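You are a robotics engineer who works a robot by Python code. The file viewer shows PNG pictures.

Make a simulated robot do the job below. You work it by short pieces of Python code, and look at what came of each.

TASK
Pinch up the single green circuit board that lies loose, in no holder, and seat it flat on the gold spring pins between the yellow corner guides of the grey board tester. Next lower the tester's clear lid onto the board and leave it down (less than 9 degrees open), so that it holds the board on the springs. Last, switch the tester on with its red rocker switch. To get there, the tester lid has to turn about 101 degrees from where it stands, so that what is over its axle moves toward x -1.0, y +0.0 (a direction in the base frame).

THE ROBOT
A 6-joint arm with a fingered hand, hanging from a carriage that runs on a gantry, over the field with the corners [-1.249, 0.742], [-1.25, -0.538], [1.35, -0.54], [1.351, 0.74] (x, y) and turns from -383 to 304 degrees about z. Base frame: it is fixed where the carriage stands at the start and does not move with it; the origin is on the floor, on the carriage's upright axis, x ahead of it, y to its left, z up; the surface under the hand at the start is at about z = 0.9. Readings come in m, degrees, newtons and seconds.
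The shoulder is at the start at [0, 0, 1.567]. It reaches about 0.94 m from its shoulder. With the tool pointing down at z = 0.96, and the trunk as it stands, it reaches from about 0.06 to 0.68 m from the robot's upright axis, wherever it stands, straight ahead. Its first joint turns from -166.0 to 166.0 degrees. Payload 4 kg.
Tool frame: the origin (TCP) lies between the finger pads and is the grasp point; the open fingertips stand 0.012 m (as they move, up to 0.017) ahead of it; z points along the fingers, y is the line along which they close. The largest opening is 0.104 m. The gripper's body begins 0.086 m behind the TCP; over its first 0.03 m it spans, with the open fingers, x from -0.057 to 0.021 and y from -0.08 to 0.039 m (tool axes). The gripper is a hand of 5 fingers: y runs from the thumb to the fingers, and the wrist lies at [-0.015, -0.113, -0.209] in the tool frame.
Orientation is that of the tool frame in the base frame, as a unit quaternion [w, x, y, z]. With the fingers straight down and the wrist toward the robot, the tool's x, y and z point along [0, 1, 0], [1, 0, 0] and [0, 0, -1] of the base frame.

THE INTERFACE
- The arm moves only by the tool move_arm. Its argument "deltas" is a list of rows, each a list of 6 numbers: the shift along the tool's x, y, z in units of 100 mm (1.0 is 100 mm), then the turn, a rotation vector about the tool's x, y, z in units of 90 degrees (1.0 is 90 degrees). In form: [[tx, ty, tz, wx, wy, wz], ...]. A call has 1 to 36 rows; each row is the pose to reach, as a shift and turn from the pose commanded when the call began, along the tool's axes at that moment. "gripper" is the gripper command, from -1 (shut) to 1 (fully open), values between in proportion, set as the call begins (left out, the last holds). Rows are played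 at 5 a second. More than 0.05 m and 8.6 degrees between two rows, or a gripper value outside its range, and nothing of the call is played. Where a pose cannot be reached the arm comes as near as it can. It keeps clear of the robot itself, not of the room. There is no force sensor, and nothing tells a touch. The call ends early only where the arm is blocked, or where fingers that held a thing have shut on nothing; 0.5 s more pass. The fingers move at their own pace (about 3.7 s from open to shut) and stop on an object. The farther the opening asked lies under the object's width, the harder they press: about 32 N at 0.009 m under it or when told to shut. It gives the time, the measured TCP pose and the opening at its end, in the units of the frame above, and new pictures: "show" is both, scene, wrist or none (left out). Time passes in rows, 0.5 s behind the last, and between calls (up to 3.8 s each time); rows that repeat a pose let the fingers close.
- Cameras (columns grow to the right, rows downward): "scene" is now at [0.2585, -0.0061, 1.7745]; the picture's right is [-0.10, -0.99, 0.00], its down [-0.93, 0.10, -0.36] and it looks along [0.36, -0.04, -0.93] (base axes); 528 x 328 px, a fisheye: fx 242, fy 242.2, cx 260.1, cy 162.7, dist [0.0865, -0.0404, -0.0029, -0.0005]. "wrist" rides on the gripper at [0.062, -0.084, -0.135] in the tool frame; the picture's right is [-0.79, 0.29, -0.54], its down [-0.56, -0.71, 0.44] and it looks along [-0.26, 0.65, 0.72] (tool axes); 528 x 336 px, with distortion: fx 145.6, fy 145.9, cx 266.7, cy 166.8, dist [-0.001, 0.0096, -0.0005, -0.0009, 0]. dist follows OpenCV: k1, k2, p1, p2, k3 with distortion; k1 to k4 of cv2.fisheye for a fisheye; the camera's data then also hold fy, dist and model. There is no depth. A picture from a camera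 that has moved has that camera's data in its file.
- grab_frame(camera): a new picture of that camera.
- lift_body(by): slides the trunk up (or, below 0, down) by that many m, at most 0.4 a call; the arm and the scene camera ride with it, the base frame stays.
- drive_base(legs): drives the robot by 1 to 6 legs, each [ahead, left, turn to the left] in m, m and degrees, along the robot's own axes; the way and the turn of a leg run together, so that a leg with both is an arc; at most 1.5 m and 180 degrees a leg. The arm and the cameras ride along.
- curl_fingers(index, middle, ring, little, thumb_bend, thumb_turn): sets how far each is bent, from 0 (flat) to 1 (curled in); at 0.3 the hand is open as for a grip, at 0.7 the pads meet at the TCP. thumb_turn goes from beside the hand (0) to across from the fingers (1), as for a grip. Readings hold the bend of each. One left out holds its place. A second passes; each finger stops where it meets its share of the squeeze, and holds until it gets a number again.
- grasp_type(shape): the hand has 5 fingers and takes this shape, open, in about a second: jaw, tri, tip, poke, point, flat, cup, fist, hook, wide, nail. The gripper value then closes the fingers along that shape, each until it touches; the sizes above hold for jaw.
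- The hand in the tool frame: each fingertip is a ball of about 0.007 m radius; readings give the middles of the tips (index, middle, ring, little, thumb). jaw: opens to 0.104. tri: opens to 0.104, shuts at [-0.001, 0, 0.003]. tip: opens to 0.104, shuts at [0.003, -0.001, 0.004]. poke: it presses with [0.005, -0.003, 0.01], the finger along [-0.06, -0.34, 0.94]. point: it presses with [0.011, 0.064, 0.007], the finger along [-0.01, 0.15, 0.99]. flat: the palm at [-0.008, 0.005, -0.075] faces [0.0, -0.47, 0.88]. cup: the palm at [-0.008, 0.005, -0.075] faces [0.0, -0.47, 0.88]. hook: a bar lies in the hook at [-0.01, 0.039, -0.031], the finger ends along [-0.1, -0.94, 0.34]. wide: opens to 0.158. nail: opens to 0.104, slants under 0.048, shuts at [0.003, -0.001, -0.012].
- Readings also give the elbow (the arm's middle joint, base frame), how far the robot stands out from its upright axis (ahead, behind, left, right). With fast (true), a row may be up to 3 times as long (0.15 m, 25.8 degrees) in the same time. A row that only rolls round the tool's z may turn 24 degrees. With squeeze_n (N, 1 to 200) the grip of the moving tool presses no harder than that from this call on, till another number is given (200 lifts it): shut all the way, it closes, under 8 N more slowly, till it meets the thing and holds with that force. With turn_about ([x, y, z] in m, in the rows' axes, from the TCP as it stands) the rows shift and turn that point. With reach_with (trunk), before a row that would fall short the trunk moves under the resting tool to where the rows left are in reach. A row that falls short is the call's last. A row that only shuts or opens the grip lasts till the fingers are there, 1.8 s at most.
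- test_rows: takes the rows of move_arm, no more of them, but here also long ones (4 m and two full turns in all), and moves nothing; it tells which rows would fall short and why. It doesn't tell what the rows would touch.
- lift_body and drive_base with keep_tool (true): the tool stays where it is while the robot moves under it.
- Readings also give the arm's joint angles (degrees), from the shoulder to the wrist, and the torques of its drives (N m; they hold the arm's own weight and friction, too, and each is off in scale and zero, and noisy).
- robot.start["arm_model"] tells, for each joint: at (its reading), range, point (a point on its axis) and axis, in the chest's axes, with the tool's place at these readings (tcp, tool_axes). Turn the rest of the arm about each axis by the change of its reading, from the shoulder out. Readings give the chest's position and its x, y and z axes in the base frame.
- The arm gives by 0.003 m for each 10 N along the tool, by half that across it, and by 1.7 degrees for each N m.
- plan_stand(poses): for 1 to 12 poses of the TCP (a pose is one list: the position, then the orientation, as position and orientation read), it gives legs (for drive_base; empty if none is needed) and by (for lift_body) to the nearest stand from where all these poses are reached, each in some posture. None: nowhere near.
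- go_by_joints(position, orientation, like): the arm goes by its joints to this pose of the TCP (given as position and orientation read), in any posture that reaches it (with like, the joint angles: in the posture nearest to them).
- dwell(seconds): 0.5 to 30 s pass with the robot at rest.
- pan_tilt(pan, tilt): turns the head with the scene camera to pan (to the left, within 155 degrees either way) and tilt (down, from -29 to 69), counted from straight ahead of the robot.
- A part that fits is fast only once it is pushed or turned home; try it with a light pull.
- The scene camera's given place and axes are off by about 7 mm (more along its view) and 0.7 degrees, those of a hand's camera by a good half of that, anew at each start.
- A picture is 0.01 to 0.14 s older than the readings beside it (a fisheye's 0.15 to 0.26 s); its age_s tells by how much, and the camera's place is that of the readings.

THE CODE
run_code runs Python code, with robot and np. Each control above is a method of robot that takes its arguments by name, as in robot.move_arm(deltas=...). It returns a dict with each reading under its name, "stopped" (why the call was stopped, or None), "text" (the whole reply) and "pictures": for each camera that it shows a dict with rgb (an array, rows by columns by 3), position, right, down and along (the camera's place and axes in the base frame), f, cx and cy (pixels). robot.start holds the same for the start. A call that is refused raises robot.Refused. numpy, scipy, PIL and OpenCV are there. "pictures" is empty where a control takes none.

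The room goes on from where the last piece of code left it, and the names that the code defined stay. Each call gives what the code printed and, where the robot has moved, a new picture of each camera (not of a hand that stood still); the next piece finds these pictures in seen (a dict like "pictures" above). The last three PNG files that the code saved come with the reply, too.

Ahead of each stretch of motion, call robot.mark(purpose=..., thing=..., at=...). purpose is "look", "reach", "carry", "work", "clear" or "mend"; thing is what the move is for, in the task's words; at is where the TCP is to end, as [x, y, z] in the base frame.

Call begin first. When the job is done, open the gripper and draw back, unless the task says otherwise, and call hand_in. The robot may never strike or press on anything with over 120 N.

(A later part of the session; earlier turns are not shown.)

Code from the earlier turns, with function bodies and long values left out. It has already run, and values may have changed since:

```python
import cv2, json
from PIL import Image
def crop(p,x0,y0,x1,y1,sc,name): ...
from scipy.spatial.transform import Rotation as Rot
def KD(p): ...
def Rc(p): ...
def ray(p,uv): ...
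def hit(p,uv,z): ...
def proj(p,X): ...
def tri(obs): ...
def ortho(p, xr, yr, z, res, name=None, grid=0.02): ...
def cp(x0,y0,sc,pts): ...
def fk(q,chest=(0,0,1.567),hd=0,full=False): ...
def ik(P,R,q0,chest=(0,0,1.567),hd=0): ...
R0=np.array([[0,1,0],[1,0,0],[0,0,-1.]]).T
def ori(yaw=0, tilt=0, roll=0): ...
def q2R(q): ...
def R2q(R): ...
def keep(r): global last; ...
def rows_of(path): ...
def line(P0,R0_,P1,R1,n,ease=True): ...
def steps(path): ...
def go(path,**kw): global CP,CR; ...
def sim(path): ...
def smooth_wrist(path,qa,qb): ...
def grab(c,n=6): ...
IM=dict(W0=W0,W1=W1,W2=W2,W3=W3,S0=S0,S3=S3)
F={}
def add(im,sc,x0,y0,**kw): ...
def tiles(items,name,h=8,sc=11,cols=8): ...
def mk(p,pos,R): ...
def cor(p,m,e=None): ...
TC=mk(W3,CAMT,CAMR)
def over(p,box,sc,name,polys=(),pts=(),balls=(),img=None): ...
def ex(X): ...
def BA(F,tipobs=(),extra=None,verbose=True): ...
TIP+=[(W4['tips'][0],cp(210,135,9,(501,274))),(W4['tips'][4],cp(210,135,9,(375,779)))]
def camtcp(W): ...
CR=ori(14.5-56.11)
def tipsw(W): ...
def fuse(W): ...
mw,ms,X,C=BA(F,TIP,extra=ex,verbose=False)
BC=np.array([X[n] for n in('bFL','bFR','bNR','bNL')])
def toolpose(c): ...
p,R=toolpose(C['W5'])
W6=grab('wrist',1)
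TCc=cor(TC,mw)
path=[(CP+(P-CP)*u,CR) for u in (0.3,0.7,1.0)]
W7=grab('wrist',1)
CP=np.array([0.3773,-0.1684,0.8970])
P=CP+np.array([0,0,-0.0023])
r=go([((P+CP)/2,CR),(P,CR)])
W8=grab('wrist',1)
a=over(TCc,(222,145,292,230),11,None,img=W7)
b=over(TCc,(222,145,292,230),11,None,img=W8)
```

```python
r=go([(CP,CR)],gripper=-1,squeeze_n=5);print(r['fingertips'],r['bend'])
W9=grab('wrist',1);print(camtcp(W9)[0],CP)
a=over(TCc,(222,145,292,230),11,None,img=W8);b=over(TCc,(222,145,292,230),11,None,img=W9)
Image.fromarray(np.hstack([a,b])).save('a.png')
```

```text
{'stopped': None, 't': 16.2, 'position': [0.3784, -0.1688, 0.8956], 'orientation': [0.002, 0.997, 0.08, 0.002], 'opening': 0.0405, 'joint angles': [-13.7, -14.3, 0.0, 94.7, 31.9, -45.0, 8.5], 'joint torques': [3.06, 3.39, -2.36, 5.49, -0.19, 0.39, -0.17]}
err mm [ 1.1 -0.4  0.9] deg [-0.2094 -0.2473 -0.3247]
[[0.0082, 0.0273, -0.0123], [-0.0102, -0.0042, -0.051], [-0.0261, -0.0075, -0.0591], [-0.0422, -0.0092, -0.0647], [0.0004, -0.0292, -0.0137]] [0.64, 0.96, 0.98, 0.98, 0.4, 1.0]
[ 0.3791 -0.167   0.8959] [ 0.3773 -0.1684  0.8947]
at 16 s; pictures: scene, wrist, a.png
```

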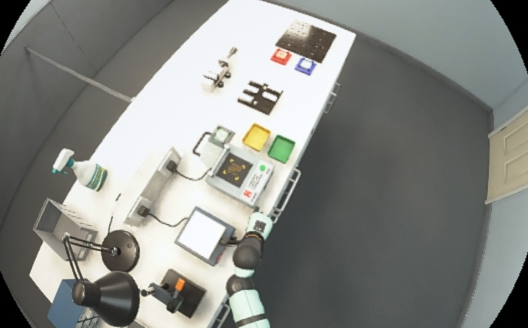

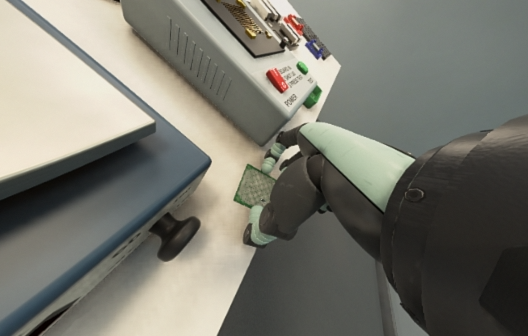

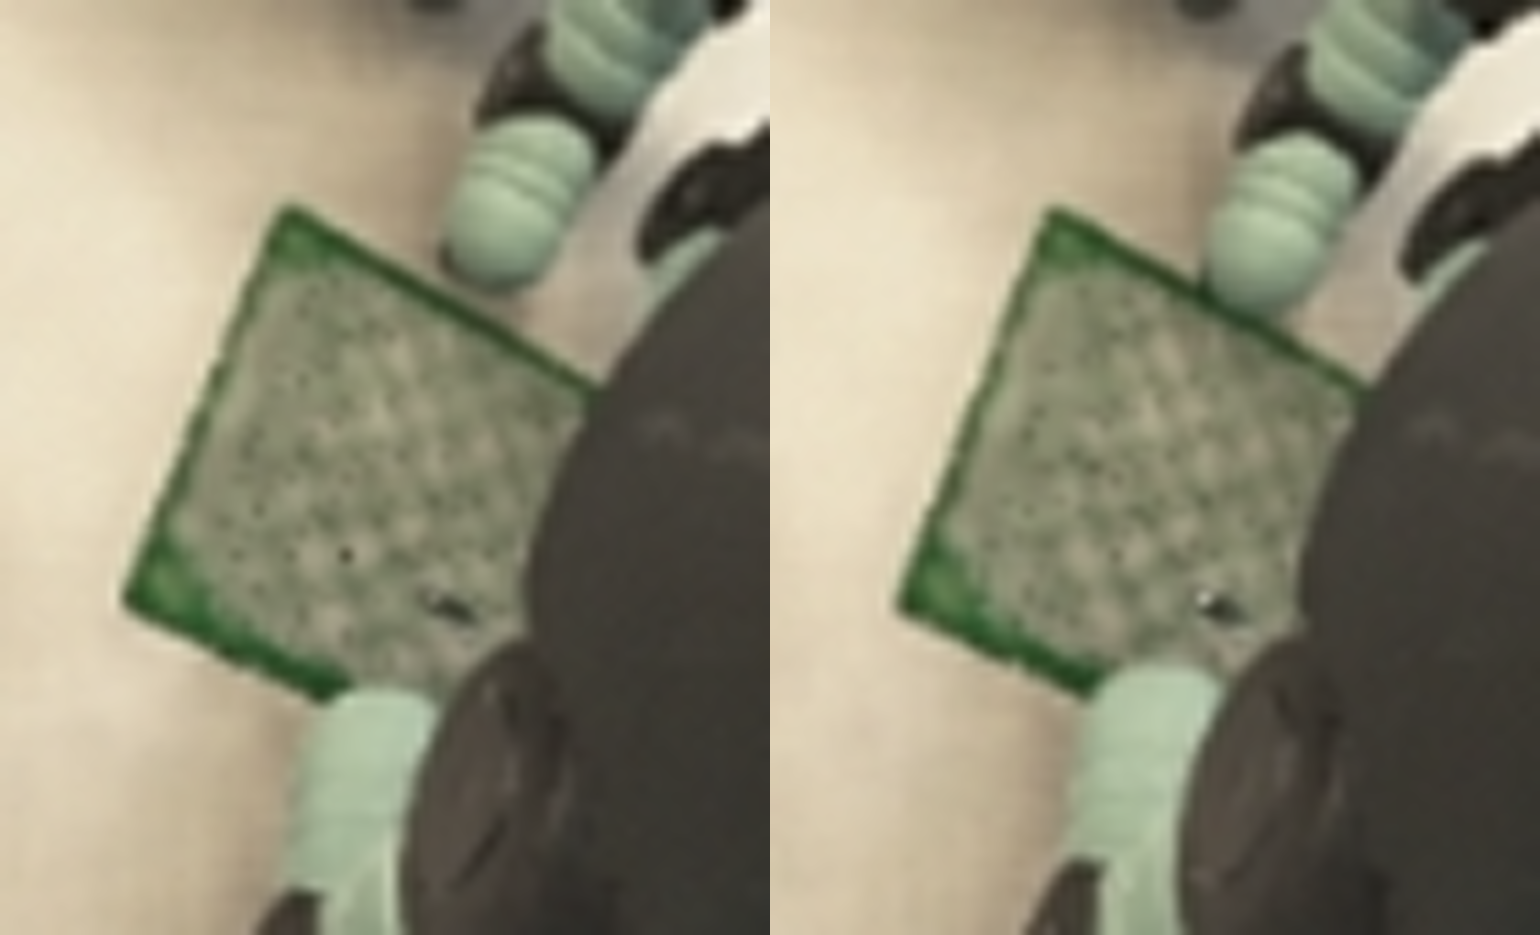

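```python
robot.mark(purpose='carry',thing='loose green circuit board',at=[0.527,-0.298,0.966])
r=go([(CP+[0,0,d],CR) for d in (0.004,0.011,0.019,0.027)]);print(r['fingertips'],r['bend'])
W10=grab('wrist',1);print(camtcp(W10)[0],CP)
a=over(TCc,(222,145,292,230),11,None,img=W9);b=over(TCc,(222,145,292,230),11,None,img=W10)
Image.fromarray(np.hstack([a,b])).save('a.png')
```

```text
{'stopped': None, 't': 17.4, 'position': [0.3764, -0.1673, 0.9211], 'orientation': [0.001, 0.997, 0.08, 0.001], 'opening': 0.0405, 'joint angles': [-14.7, -15.1, 0.0, 100.4, 35.7, -49.2, 4.6], 'joint torques': [2.82, 4.84, -2.49, 6.6, -0.19, 0.59, -0.17]}
err mm [-0.9  1.1 -0.6] deg [-0.1047 -0.1237 -0.3247]
[[0.0081, 0.0272, -0.0107], [-0.0101, -0.0027, -0.0565], [-0.0267, -0.0061, -0.0638], [-0.0414, -0.009, -0.0689], [0.0012, -0.0296, -0.0122]] [0.64, 0.99, 1.0, 1.0, 0.4, 1.0]
[ 0.3765 -0.1686  0.9232] [ 0.3773 -0.1684  0.9217]
at 17 s; pictures: scene, wrist, a.png
```

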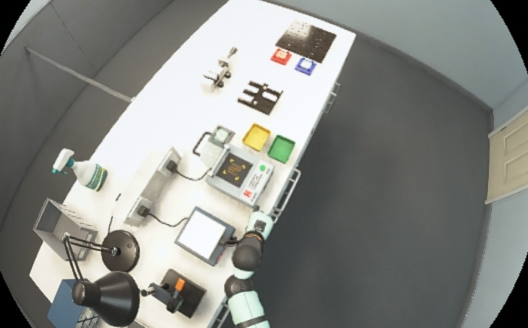

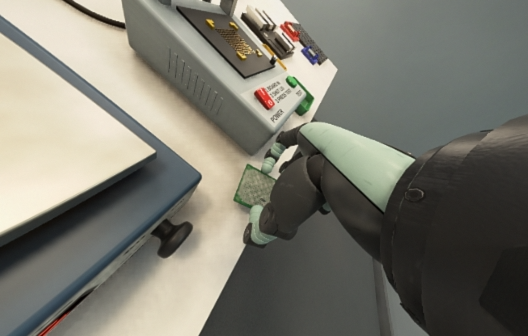

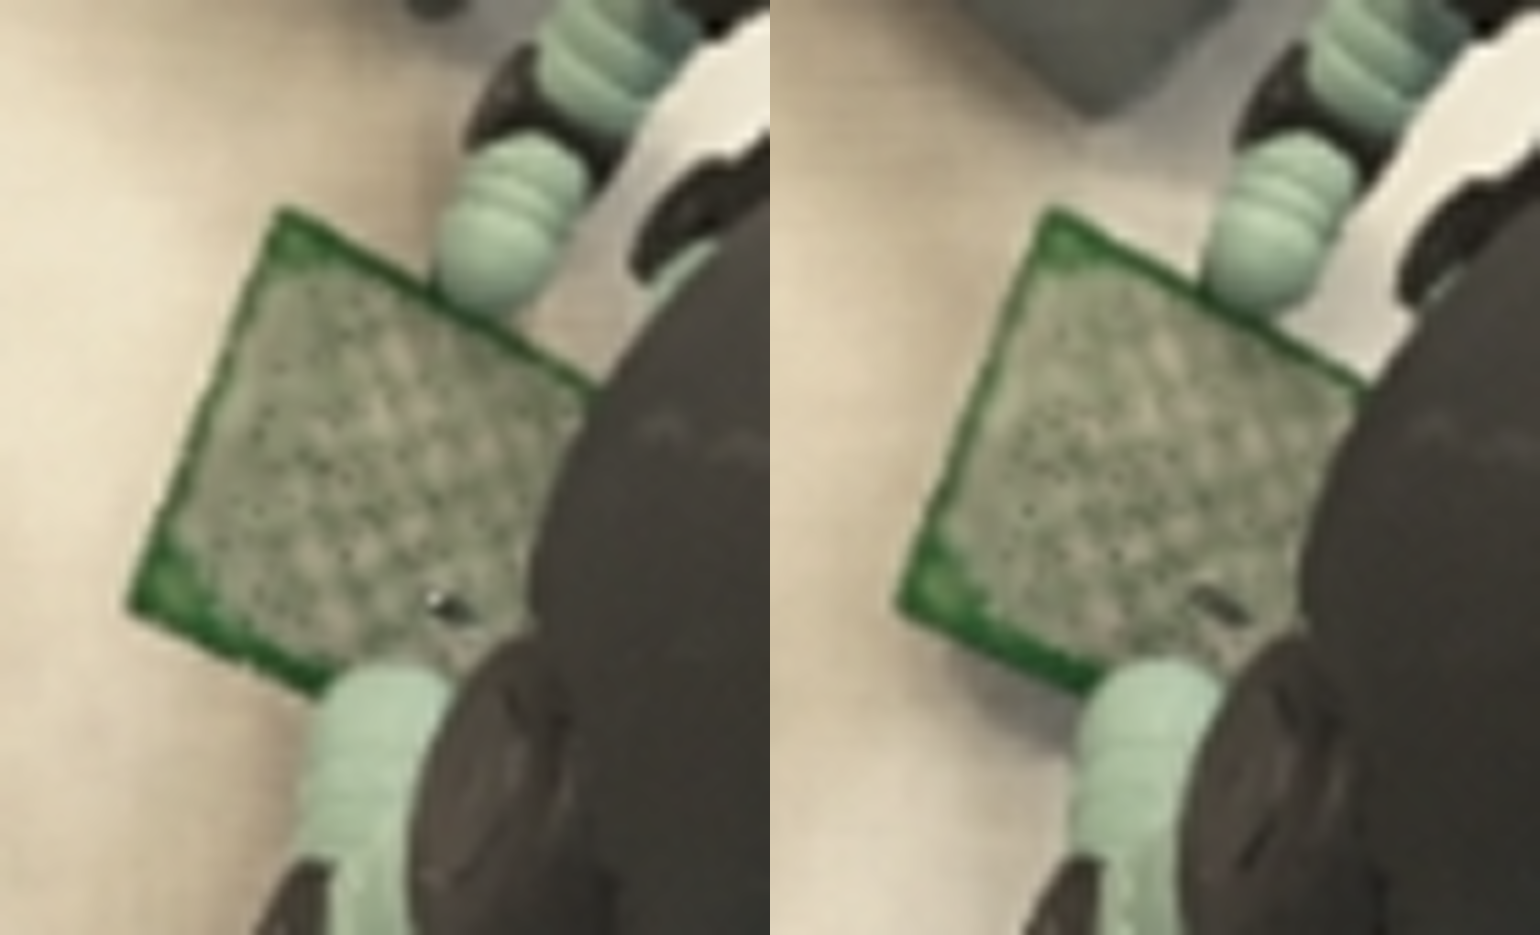

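```python
from scipy.interpolate import PchipInterpolator, CubicSpline
def curve(pts,R1,n,rot=(0,1)):
    pts=np.array([CP]+list(pts),float);d=np.r_[0,np.cumsum(np.linalg.norm(np.diff(pts,axis=0),axis=1))];f=PchipInterpolator(d/d[-1],pts)
    rv=Rot.from_matrix(CR.T@R1).as_rotvec();out=[]
    for i in range(1,n+1):
        u=i/n;u=0.4*u+0.6*(3*u*u-2*u**3);w=np.clip((u-rot[0])/(rot[1]-rot[0]),0,1)
        out.append((f(u),CR@Rot.from_rotvec(rv*w).as_matrix()))
    return out
path=curve([(0.379,-0.169,0.962),(0.395,-0.18,0.987),(0.43,-0.213,0.994),(0.472,-0.252,0.992)],ori(-91),13,rot=(0.25,1));print(steps(path))
t=robot.test_rows(deltas=rows_of(path))['text'];print(t)
if t.startswith('every'):
    r=go(path);print(r['fingertips'])
    W11=grab('wrist',1);print(camtcp(W11)[0],CP)
    crop(W11,170,80,330,230,8,'a.png');crop(W11,0,0,528,336,3,'b.png')
```

```text
(np.float64(0.018692723168197093), np.float64(1.398088302230313))
every row is in reach
fingertips at the last pose, as now bent (base frame): [[0.48, -0.279, 1.003], [0.462, -0.249, 1.048], [0.445, -0.245, 1.056], [0.43, -0.242, 1.061], [0.473, -0.223, 1.004]]
{'stopped': None, 't': 20.4, 'position': [0.473, -0.2515, 0.9919], 'orientation': [0.001, 1.0, -0.011, 0.0], 'opening': 0.0405, 'joint angles': [-21.2, 9.2, 0.0, 88.3, 65.6, -56.5, -11.3], 'joint torques': [4.1, 12.69, -2.19, 6.51, -0.65, 0.72, -0.07]}
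err mm [ 1.   0.5 -0.1] deg [-0.1146  0.001  -0.2605]
[[0.0081, 0.0272, -0.0107], [-0.0101, -0.0027, -0.0565], [-0.0267, -0.0061, -0.0638], [-0.0414, -0.009, -0.0689], [0.0012, -0.0296, -0.0122]]
[ 0.4729 -0.2521  0.9918] [ 0.472 -0.252  0.992]
at 20 s; pictures: scene, wrist, a.png, b.png
```

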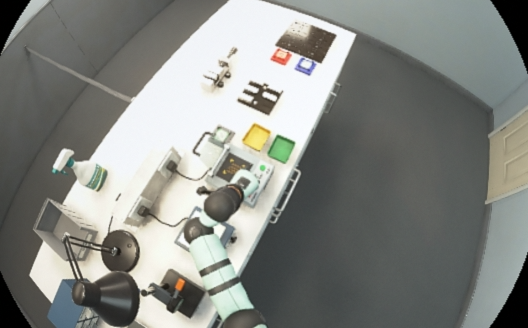

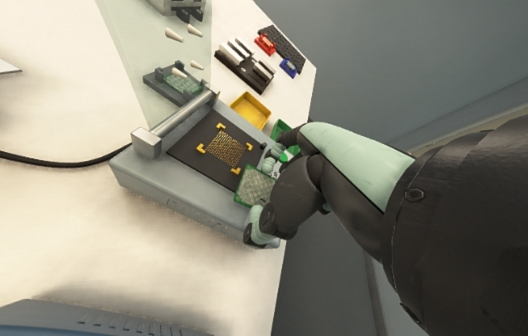

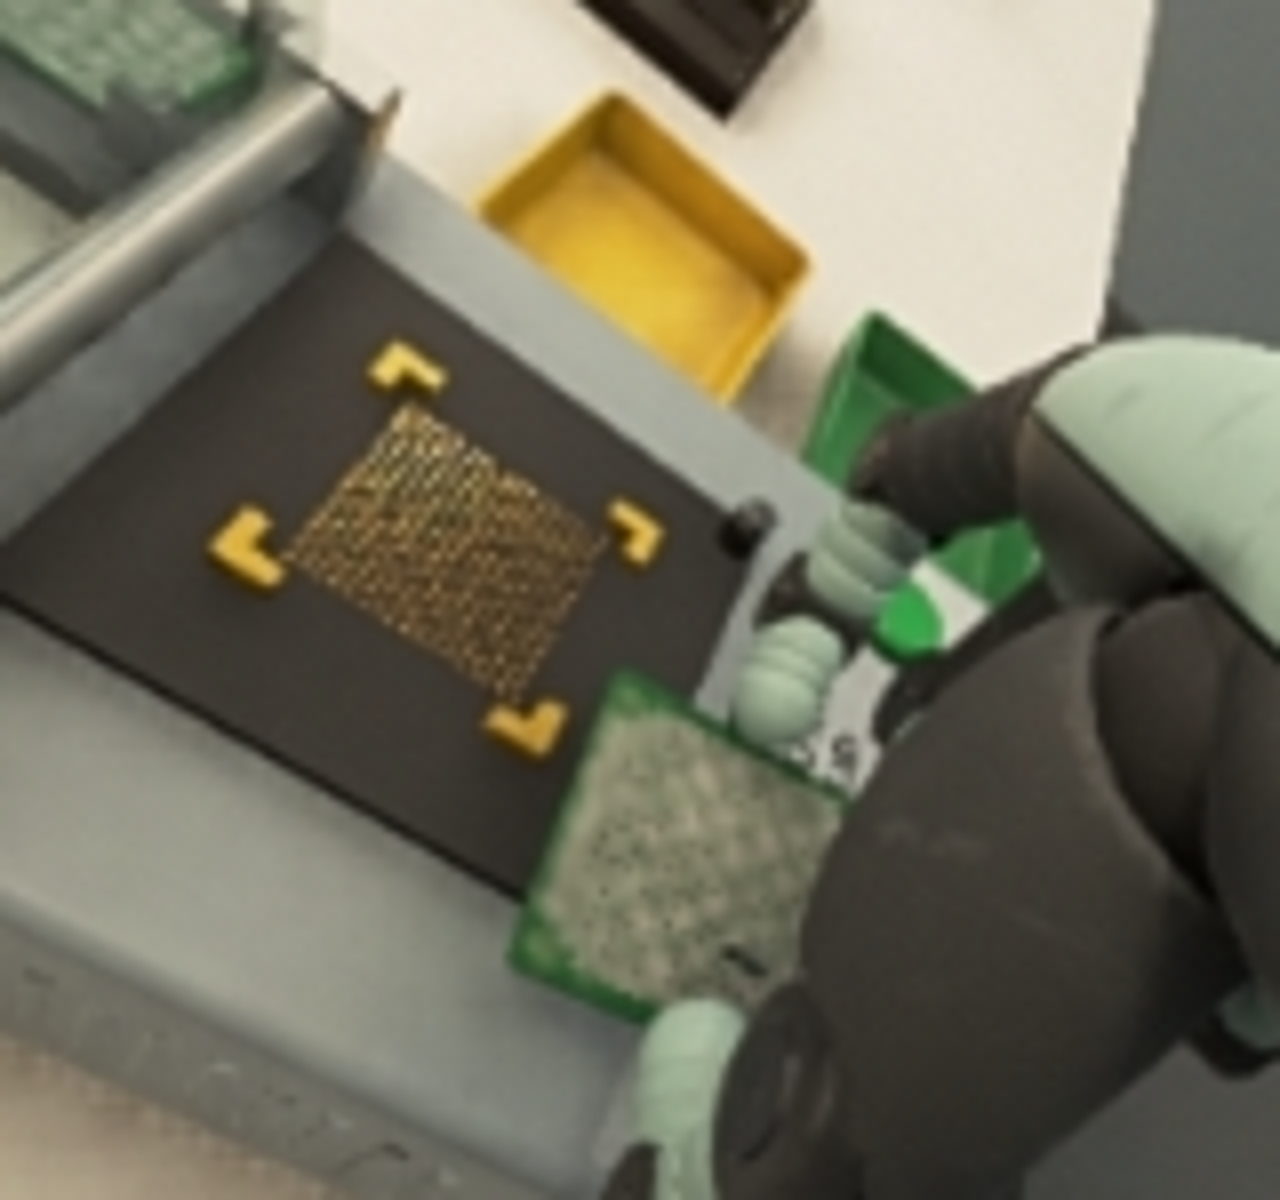

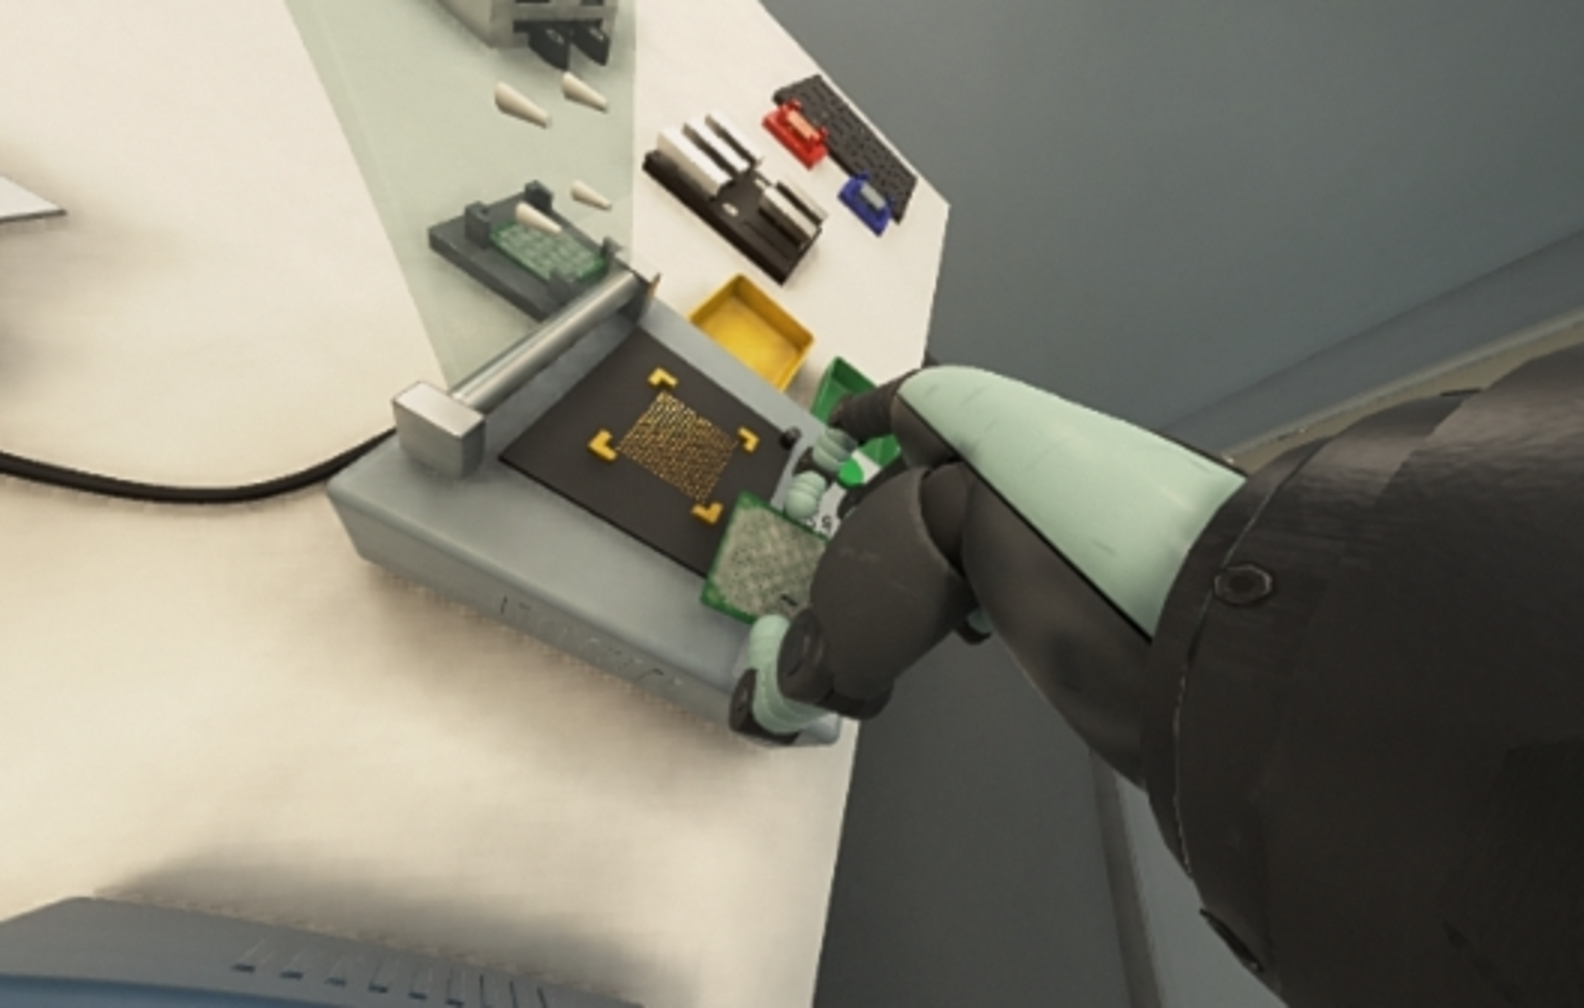

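```python
IM['W11']=W11;fuse(W11)
add('W11',8,170,80,oFL=(208,548),oFR=(396,340),oNR=(666,528),oNL=(546,755),nFR=(343,232))
add('W11',3,0,0,nFL=(502,456),pegLL=(557,229),pegUR=(604,106),blkF=(392,400),blkN=(460,438))
add('W5',9,160,0,oFL=(418,176),oFR=(664,205),oNR=(925,493),oNL=(752,526),nFL=(160,58),nNL=(768,692),nNR=(1040,590),gb=(1192,728),rI=(922,825),rO=(995,922))
add('W2',6,110,170,rI=(965,445),rO=(945,503))
mw,ms,X,C=BA(F,TIP,extra=ex);TCc=cor(TC,mw)
zt=np.mean([X[n][2] for n in('oFL','oFR','oNR','oNL')])
a=ortho(C['W11'],(0.492,0.572),(-0.338,-0.258),zt,0.0001,None,0.01);b=ortho(C['W5'],(0.492,0.572),(-0.338,-0.258),zt,0.0001,None,0.01)
Image.fromarray(np.hstack([a,b])).save('a.png')
```

```text
cost 89.74104455129064 mw [ 6.7141  3.8997 -3.3898] [-0.0855  0.2044 -0.1881] sd [0.4027 0.3263 0.5504] [0.0854 0.1232 0.0851] 
ms [ 4.5424 -3.258  -4.6309] [-0.2888  0.8357  0.0356]
pFL [0.5751 0.0104 0.9742] [0.7 0.6 0.8] {'W0': [-0.0, 0.0], 'W1': [0.1, -0.2], 'W2': [0.6, -0.3], 'W3': [-0.6, -0.5], 'S3': [0.6, 0.7], 'S4': [0.7, -0.0]}
pFR [ 0.5749 -0.1086  0.9743] [0.6 0.6 0.8] {'W0': [0.1, 0.1], 'W1': [0.2, 0.1], 'W2': [-0.0, -0.1], 'S3': [-0.0, 0.6], 'W4': [-0.1, 0.1], 'S4': [-0.7, -0.1]}
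kFR [0.5642 0.1175 0.9391] [0.9 0.9 1.2] {'W0': [-0.4, 0.3], 'W2': [0.0, 0.0], 'W3': [0.4, 0.2], 'S3': [-0.8, -0.5]}
lb [0.745  0.1342 0.9233] [1.2 1.  1.5] {'W0': [0.3, -0.1], 'W1': [-0.1, -0.0], 'W2': [-0.3, -0.3], 'W3': [0.0, 0.2], 'S3': [0.4, 0.2], 'S4': [-0.0, -0.0]}
tc [1.1552 0.5973 0.9013] [2.8 2.7 1.4] {'W0': [-0.0, 0.0], 'W1': [-0.1, 0.1], 'S0': [0.1, -0.2], 'S4': [-0.1, -0.0]}
binL [1.1318 0.3349 1.0186] [6.4 3.9 5. ] {'W0': [0.1, -0.1], 'W1': [-0.1, 0.1]}
binR [1.1321 0.1853 1.0267] [7.1 2.7 5.5] {'W0': [-0.0, 0.0], 'W1': [0.0, -0.0]}
sN [0.7574 0.0597 1.0247] [1.2 1.  1.2] {'W1': [0.1, 0.1], 'W2': [0.3, 0.3], 'W3': [-0.3, -0.3], 'S3': [-0.7, -0.1]}
pNR [ 0.4557 -0.1088  0.9743] [0.5 0.4 0.8] {'W2': [0.2, 0.0], 'W3': [-0.1, 0.1], 'S3': [0.3, -0.0], 'W4': [-0.2, -0.1], 'S4': [0.2, -0.0]}
pNL [0.456  0.0105 0.9743] [0.6 0.6 0.8] {'W2': [-0.3, 0.2], 'W3': [0.1, 0.0], 'S3': [-0.0, -0.3], 'S4': [-0.4, -0.6]}
kFRb [0.5643 0.117  0.9012] [1.3 1.3 1.3] {'W2': [-0.0, 0.0], 'W3': [0.1, -0.0]}
gb [ 0.4458 -0.3512  0.9714] [0.6 1.  0.9] {'W2': [0.0, -0.2], 'W3': [-0.2, -0.0], 'S3': [0.1, -0.3], 'S0': [0.2, 0.0], 'S4': [0.3, 0.2], 'W5': [0.3, 0.0]}
bFL [ 0.3992 -0.1375  0.9023] [0.4 0.5 1. ] {'W2': [0.1, -0.1], 'W3': [-0.1, -0.0], 'S0': [-0.2, 0.4], 'W4': [-0.0, -0.3], 'W5': [0.2, 0.0]}
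bFR [ 0.4115 -0.1837  0.9024] [0.4 0.6 1. ] {'W2': [-0.0, 0.0], 'W3': [0.1, 0.2], 'S0': [-0.0, -0.1], 'W4': [-0.0, 0.0], 'W5': [-0.2, 0.1]}
bNR [ 0.3648 -0.1962  0.9024] [0.5 0.7 1. ] {'W2': [-0.1, 0.2], 'S0': [0.2, -0.2], 'W5': [-0.2, -0.1]}
bNL [ 0.3528 -0.1493  0.9023] [0.4 0.5 1. ] {'W2': [-0.4, -0.0], 'W3': [0.1, -0.1], 'S0': [0.0, -0.1], 'W4': [0.3, -0.0]}
hL [ 0.6523 -0.2607  1.0787] [0.7 0.8 0.8] {'W1': [0.3, -0.1], 'W0': [-0.0, 0.7], 'W3': [0.7, 0.6], 'S3': [-0.0, 0.0], 'S0': [-0.3, -0.0], 'W4': [-1.0, -0.0], 'S4': [-0.6, 0.2]}
hR [ 0.655  -0.3394  1.0757] [0.9 1.5 1.7] {'W1': [0.1, -0.3], 'W0': [-0.1, 0.4], 'S3': [-0.4, 0.3], 'S0': [-0.6, -0.2], 'S4': [0.5, -1.6]}
pegLL [ 0.5937 -0.2854  1.0363] [0.6 0.9 0.9] {'W1': [-0.5, -0.0], 'W0': [-0.3, -0.3], 'W4': [0.4, 0.2], 'W11': [0.0, -0.1]}
pegUR [ 0.6005 -0.3122  1.0602] [0.7 1.1 0.8] {'W1': [-0.3, -0.2], 'W4': [0.0, 0.2], 'W11': [0.1, -0.1]}
blkN [ 0.5846 -0.2364  0.9906] [0.6 0.7 1. ] {'W4': [-0.1, -0.1], 'W1': [-0.1, -0.4], 'W0': [0.1, 0.2], 'W11': [0.1, 0.0]}
blkF [ 0.6026 -0.2353  0.992 ] [0.6 0.7 1. ] {'W4': [0.0, 0.1], 'W1': [0.2, 0.1], 'W0': [0.4, 0.1], 'W11': [-0.1, 0.1]}
nFL [ 0.5801 -0.2491  0.969 ] [0.5 0.7 0.8] {'W1': [0.4, -0.2], 'W0': [0.4, 0.0], 'S3': [-0.5, 0.4], 'S0': [-0.2, 0.2], 'W4': [0.6, -0.0], 'S4': [0.0, 0.7], 'W11': [-0.1, -0.0], 'W5': [-0.0, 0.1]}
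nFR [ 0.5816 -0.3483  0.9674] [0.7 1.3 1.5] {'W1': [-0.1, 0.4], 'W0': [-0.2, -0.2], 'S3': [-0.0, -0.2], 'S0': [0.1, -0.3], 'S4': [-0.3, -0.4], 'W11': [0.0, 0.1]}
lidL [ 0.6246 -0.2481  1.0975] [0.8 0.8 0.9] {'W1': [0.3, 0.2], 'W3': [-0.2, -0.2]}
lidR [ 0.6233 -0.3482  1.0969] [1.  4.7 4.5] {'W1': [-0.0, 0.5], 'W0': [0.0, -0.7]}
nNL [ 0.4831 -0.2495  0.9683] [0.6 1.  1. ] {'S3': [-0.0, -0.1], 'S0': [0.3, 0.1], 'S4': [-0.1, 0.2], 'W5': [-0.0, 0.0]}
nNR [ 0.4828 -0.347   0.9693] [0.7 1.1 1. ] {'S3': [-0.1, -0.0], 'S0': [0.3, -0.0], 'W2': [0.0, -0.1], 'S4': [-0.1, 0.2], 'W5': [0.0, 0.0]}
gFL [ 0.5572 -0.2737  0.9717] [0.6 0.9 1.1] {'S3': [0.1, -0.3], 'S0': [0.3, 0.6], 'W1': [-0.1, -0.1], 'W0': [-0.0, -0.0], 'W4': [-0.1, -0.2], 'S4': [0.3, 0.2]}
gFR [ 0.5571 -0.3235  0.9724] [0.7 1.  1.1] {'S3': [0.4, -0.4], 'S0': [-0.0, 0.4], 'W1': [-0.3, 0.0], 'W0': [-0.1, -0.0], 'W4': [0.1, -0.1], 'S4': [-0.1, -0.1]}
gNL [ 0.5074 -0.2733  0.9715] [0.9 1.  1.3] {'S3': [0.1, 0.0], 'S0': [0.1, -0.3], 'W4': [0.0, 0.0], 'S4': [0.1, 0.3]}
gNR [ 0.5069 -0.3237  0.9718] [1.  1.4 2.2] {'S3': [0.3, 0.3], 'S0': [-0.3, -0.2], 'W2': [0.0, -0.2], 'S4': [0.2, 0.0]}
oFL [ 0.5607 -0.2694  0.9731] [0.6 0.9 0.9] {'W11': [0.2, -0.0], 'W5': [-0.2, 0.0]}
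oFR [ 0.561  -0.3274  0.9732] [0.7 1.2 1. ] {'W11': [0.1, -0.0], 'W5': [-0.1, 0.0]}
oNR [ 0.5029 -0.3281  0.973 ] [0.6 1.3 1. ] {'W11': [-0.2, 0.0], 'W5': [0.2, -0.0]}
oNL [ 0.5027 -0.2698  0.9733] [0.5 0.9 0.9] {'W11': [0.0, -0.0], 'W5': [-0.0, 0.0]}
rI [ 0.4553 -0.2435  0.9738] [0.6 1.3 1.1] {'W5': [-0.1, -0.1], 'W2': [-0.1, 0.2]}
rO [ 0.4398 -0.2429  0.9718] [0.5 1.3 1.1] {'W5': [0.1, 0.1], 'W2': [0.1, -0.2]}
tip [ 0.0127 -0.2695]
tip [0.3575 0.2918]
tip [0.419  0.1246]
tip [-0.0192 -0.123 ]
tip [ 0.0645 -0.5844]
tip [-0.0067  0.0712]
tip [-0.7668  0.3303]
at 20 s; pictures: a.png
```

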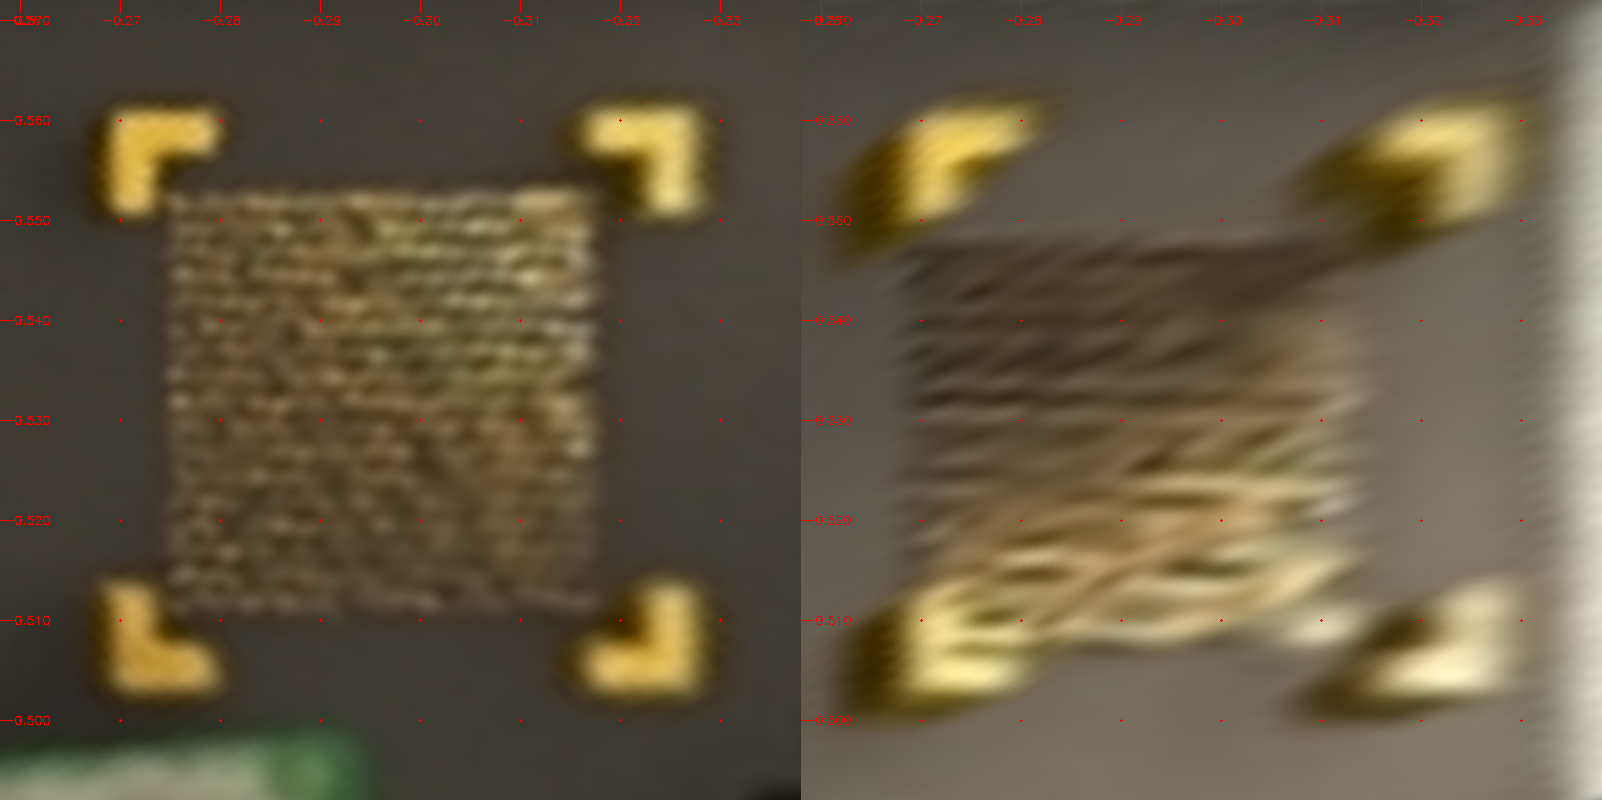

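```python
from scipy.ndimage import map_coordinates
def edge_pts(cam,img,A,B,ts,ch=lambda a:a.mean(-1),sign=0,w=1.6):
    g=ch(np.asarray(img['rgb'],float));A=np.array(A);B=np.array(B);out=[]
    for t in ts:
        u=proj(cam,[A+(B-A)*t,A+(B-A)*(t+.01)]);d=u[1]-u[0];d/=np.linalg.norm(d);n=np.array([d[1],-d[0]])
        ss=np.arange(-w-.5,w+.501,.05);pr=np.mean([map_coordinates(g,[(u[0]+k*d)[1]+ss*n[1],(u[0]+k*d)[0]+ss*n[0]],order=3) for k in(-1,-.5,0,.5,1)],0)
        gr=pr[20:]-pr[:-20];gr=np.abs(gr) if sign==0 else gr*sign
        j=np.argmax(gr);out.append(u[0]+ss[10+j]*n)
    return np.array(out)
def sq(c,yaw,hx,hy=None):
    hy=hy or hx;R=Rot.from_euler('z',yaw,degrees=True).as_matrix()
    return np.array(c)+np.array([[hx,hy,0],[hx,-hy,0],[-hx,-hy,0],[-hx,hy,0]])@R.T
def board_in_hand(img,zt=-0.007,th=0.0016,ch=lambda a:a[...,0],c0=(0.005,-0.001),yaw0=-5.5):
    Q=sq([*c0,zt],yaw0,0.024);Rm=Rot.from_euler('z',yaw0,degrees=True).as_matrix();res={}
    for nm,A,B,ts,z,ax in (('+x',Q[0],Q[1],np.linspace(.08,.92,15),zt+th,0),('+y',Q[0],Q[3],[.08,.12,.16,.2,.24,.28,.32,.72,.76,.8],zt,1),('-y',Q[1],Q[2],np.linspace(.08,.42,9),zt+th,1)):
        uv=edge_pts(TCc,img,A,B,ts,ch);L=(hit(TCc,uv,z)-[*c0,0])@Rm;k=np.polyfit(L[:,1-ax],L[:,ax],1)
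        res[nm]=(round(k[1]*1e3,2),round(L[:,ax].mean()*1e3,2),round(np.degrees(k[0])*(1 if ax else -1)+yaw0,2),round(np.std(np.polyval(k,L[:,1-ax])-L[:,ax])*1e3,2))
    return {k:tuple(map(float,v)) for k,v in res.items()}
for nm,im in (('W8',W8),('W9',W9),('W10',W10)): print(nm,board_in_hand(im))
gch=lambda a:a[...,1]-(a[...,0]+a[...,2])/2
print('W11',board_in_hand(W11,ch=gch))
print('W10',board_in_hand(W10,ch=gch))
# board size from the views where it lay on the bench
for k in ('W2','W3','W4','W5'):
    c0=np.array([0.3821,-0.1667,0.9028]);Q=sq(c0,14.7,0.024);Rm=Rot.from_euler('z',14.7,degrees=True).as_matrix();o=[]
    cl=(C[k]['position']-c0)@Rm
    for i,(ax,sg) in enumerate(((0,1),(1,-1),(0,-1),(1,1))):
        z=0.9028-(0.0016 if cl[ax]*sg>0.024 else 0)
        uv=edge_pts(C[k],IM[k],Q[i],Q[(i+1)%4],np.linspace(.1,.9,17),lambda a:a[...,0]);L=(hit(C[k],uv,z)-c0)@Rm
        o.append((round(float(np.median(L[:,ax]))*1e3,2),round(float(np.std(L[:,ax]))*1e3,2)))
    print(k,o)
```

```text
W8 {'+x': (23.95, 23.95, -5.27, 0.08), '+y': (23.67, 23.68, -5.42, 0.04), '-y': (-24.2, -24.2, -5.54, 0.08)}
W9 {'+x': (23.77, 23.78, -5.91, 0.11), '+y': (23.66, 23.57, -6.27, 0.08), '-y': (-24.02, -24.17, -6.28, 0.09)}
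W10 {'+x': (24.03, 24.04, -6.08, 0.13), '+y': (23.7, 23.55, -6.83, 0.09), '-y': (-24.1, -24.29, -6.42, 0.07)}
W11 {'+x': (24.31, 24.32, -6.08, 0.26), '+y': (24.41, 24.19, -7.53, 0.1), '-y': (-23.67, -23.91, -6.73, 0.05)}
W10 {'+x': (24.05, 24.06, -5.96, 0.24), '+y': (24.21, 23.95, -7.82, 0.15), '-y': (-23.8, -23.87, -5.87, 0.08)}
W2 [(24.51, 0.19), (-23.82, 1.25), (-24.54, 1.16), (24.23, 0.13)]
W3 [(24.26, 0.15), (-25.15, 1.55), (-24.23, 0.75), (24.27, 0.13)]
W4 [(24.16, 0.14), (-24.0, 0.12), (-25.14, 1.69), (23.96, 0.2)]
W5 [(24.35, 0.16), (-24.08, 0.08), (-23.92, 1.41), (23.87, 1.1)]
at 20 s; pictures: none, as the robot has not moved
```

```python
p,R=toolpose(C['W11']);print(p,np.degrees(Rot.from_matrix(R@CR.T).as_rotvec()))
NC=np.array([0.5319,-0.2985,0.9731]);BT=np.array([0.005,-0.0012,-0.007])
Rt=ori(-96.1);Pt=NC-Rt@BT;Pt[2]=0.972
Pc=CP+(Pt-p);print(Pt,Pc)
path=curve([CP+(Pc-CP)*[.55,.55,.2],CP+(Pc-CP)*[.92,.92,.62],Pc],ori(-95.85),8);print(steps(path))
r=go(path);print(r['fingertips'])
W12=grab('wrist',1);print(camtcp(W12)[0],CP)
crop(W12,205,135,305,235,11,'a.png');crop(W12,0,0,528,336,3,'b.png')
```

```text
[ 0.4729 -0.2519  0.9923] [-0.1411 -0.011  -0.3065]
[ 0.5268 -0.2992  0.972 ] [ 0.5259 -0.2993  0.9717]
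(np.float64(0.01277512518194012), np.float64(0.7767578124999996))
{'stopped': None, 't': 22.5, 'position': [0.5263, -0.2999, 0.9724], 'orientation': [0.002, 0.999, -0.053, -0.002], 'opening': 0.0405, 'joint angles': [-20.2, 21.4, 0.0, 66.3, 57.7, -51.7, 3.0], 'joint torques': [3.72, 16.74, -2.62, 6.05, -0.32, 0.55, -0.09]}
err mm [ 0.4478 -0.6439  0.6995] deg [-0.2171  0.2405 -0.2237]
[[0.0081, 0.0272, -0.0107], [-0.0101, -0.0027, -0.0565], [-0.0267, -0.0061, -0.0638], [-0.0414, -0.009, -0.0689], [0.0012, -0.0296, -0.0122]]
[ 0.5257 -0.3001  0.9721] [ 0.5259 -0.2993  0.9717]
at 22 s; pictures: scene, wrist, a.png, b.png
```

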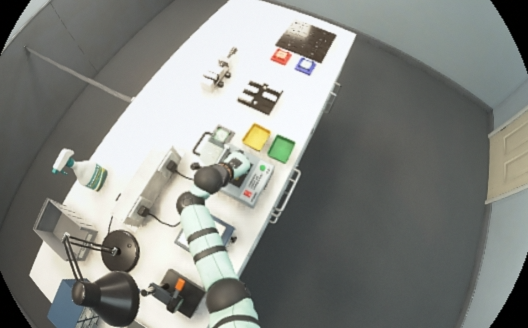

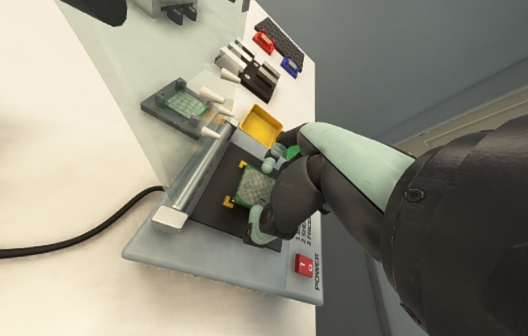

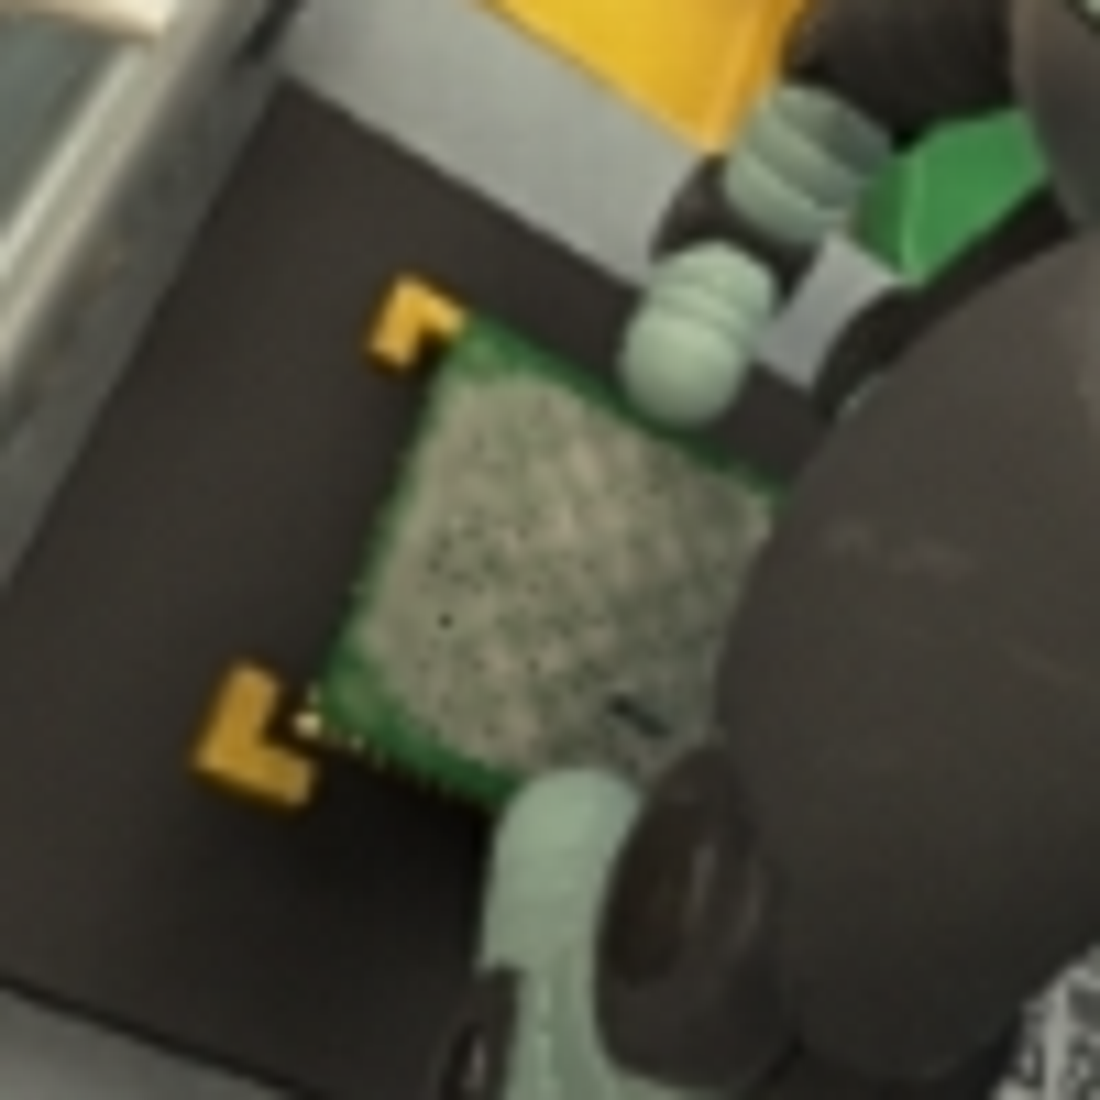

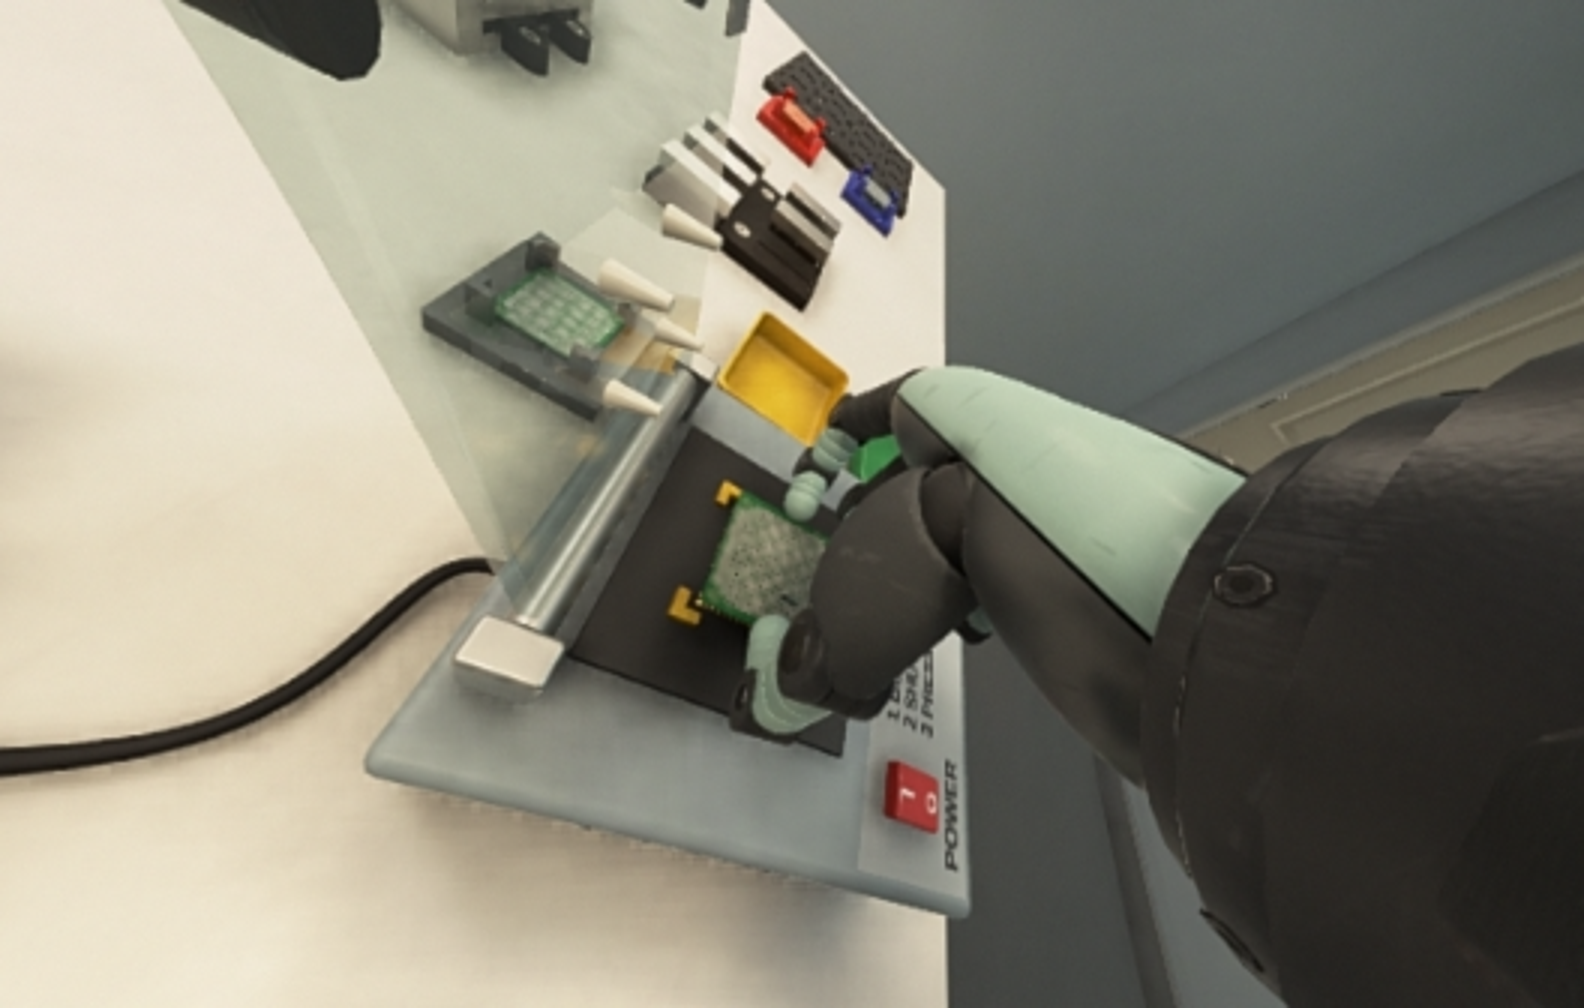

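```python
IM['W12']=W12;fuse(W12)
add('W12',11,205,135,oFL=(191,761),oFR=(406,275),nFR=(283,76))
add('W12',3,0,0,nFL=(569,654),nNL=(840,754),pegLL=(659,410),pegUR=(719,243),blkF=(452,660),blkN=(543,687),rI=(908,796),rO=(931,803))
mw,ms,X,C=BA(F,TIP,extra=ex,verbose=False);TCc=cor(TC,mw);print(mw)
for n in F:
    if 'W12' in F[n]: print(n,X[n],proj(C['W12'],X[n])[0]-F[n]['W12'])
O=np.array([X[n] for n in('oFL','oFR','oNR','oNL')]);NC=O.mean(0);print(O,NC)
print('board on bench',np.mean([X[n] for n in('bFL','bFR','bNR','bNL')],0))
p,R=toolpose(C['W12']);print(p,np.degrees(Rot.from_matrix(R@R0.T).as_rotvec()))
print(board_in_hand(W12,ch=gch),board_in_hand(W11,ch=gch),board_in_hand(W10))
print('board centre',p+R@BT)
a=ortho(C['W12'],(0.492,0.572),(-0.338,-0.258),NC[2],0.0001,None,0.01);b=ortho(C['W12'],(0.492,0.572),(-0.338,-0.258),(p+R@BT)[2],0.0001,None,0.01)
Bw=sq(BT,-6.2,0.024)@R.T+p
for im in(a,b): cv2.polylines(im,[np.round(np.c_[(-0.258-Bw[:,1])/1e-4,(0.572-Bw[:,0])/1e-4]).astype(np.int32)],True,(255,0,255),1)
Image.fromarray(np.hstack([a,b])).save('a.png');print(Bw)
```

```text
[ 0.0065  0.0039 -0.0034 -0.0015  0.005  -0.0034]
pegLL [ 0.5935 -0.285   1.0367] [-0.0923 -0.0757]
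pegUR [ 0.6    -0.3113  1.0607] [-0.2352 -0.0756]
blkN [ 0.5846 -0.2364  0.991 ] [-0.1451 -0.0293]
blkF [ 0.6028 -0.2357  0.9919] [-0.0333  0.0852]
nFL [ 0.5808 -0.2496  0.9684] [0.9805 0.0806]
nFR [ 0.5818 -0.3488  0.9672] [0.0684 0.0443]
nNL [ 0.4832 -0.2497  0.9681] [-0.017   0.0089]
oFL [ 0.5613 -0.2699  0.9725] [ 0.3547 -0.0302]
oFR [ 0.5611 -0.3277  0.9731] [-0.13    0.0298]
rI [ 0.4553 -0.2434  0.9739] [-0.0978  0.0136]
rO [ 0.4402 -0.2443  0.9708] [-0.0151  0.0892]
[[ 0.5613 -0.2699  0.9725]
 [ 0.5611 -0.3277  0.9731]
 [ 0.5031 -0.3284  0.9728]
 [ 0.5029 -0.2701  0.9731]] [ 0.5321 -0.299   0.9729]
board on bench [ 0.3821 -0.1668  0.9022]
[ 0.5257 -0.2999  0.9724] [ -0.3534   0.0699 -96.0325]
{'+x': (24.34, 24.35, -6.2, 0.35), '+y': (24.45, 24.32, -6.75, 0.12), '-y': (-23.82, -24.1, -6.88, 0.14)} {'+x': (24.33, 24.34, -6.07, 0.25), '+y': (24.41, 24.19, -7.53, 0.1), '-y': (-23.67, -23.91, -6.73, 0.05)} {'+x': (24.07, 24.07, -6.01, 0.13), '+y': (23.71, 23.56, -6.85, 0.08), '-y': (-24.1, -24.29, -6.42, 0.07)}
board centre [ 0.5308 -0.2992  0.9793]
[[ 0.5549 -0.3231  0.9793]
 [ 0.5548 -0.2751  0.9792]
 [ 0.5068 -0.2753  0.9794]
 [ 0.5069 -0.3233  0.9795]]
at 22 s; pictures: a.png
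```

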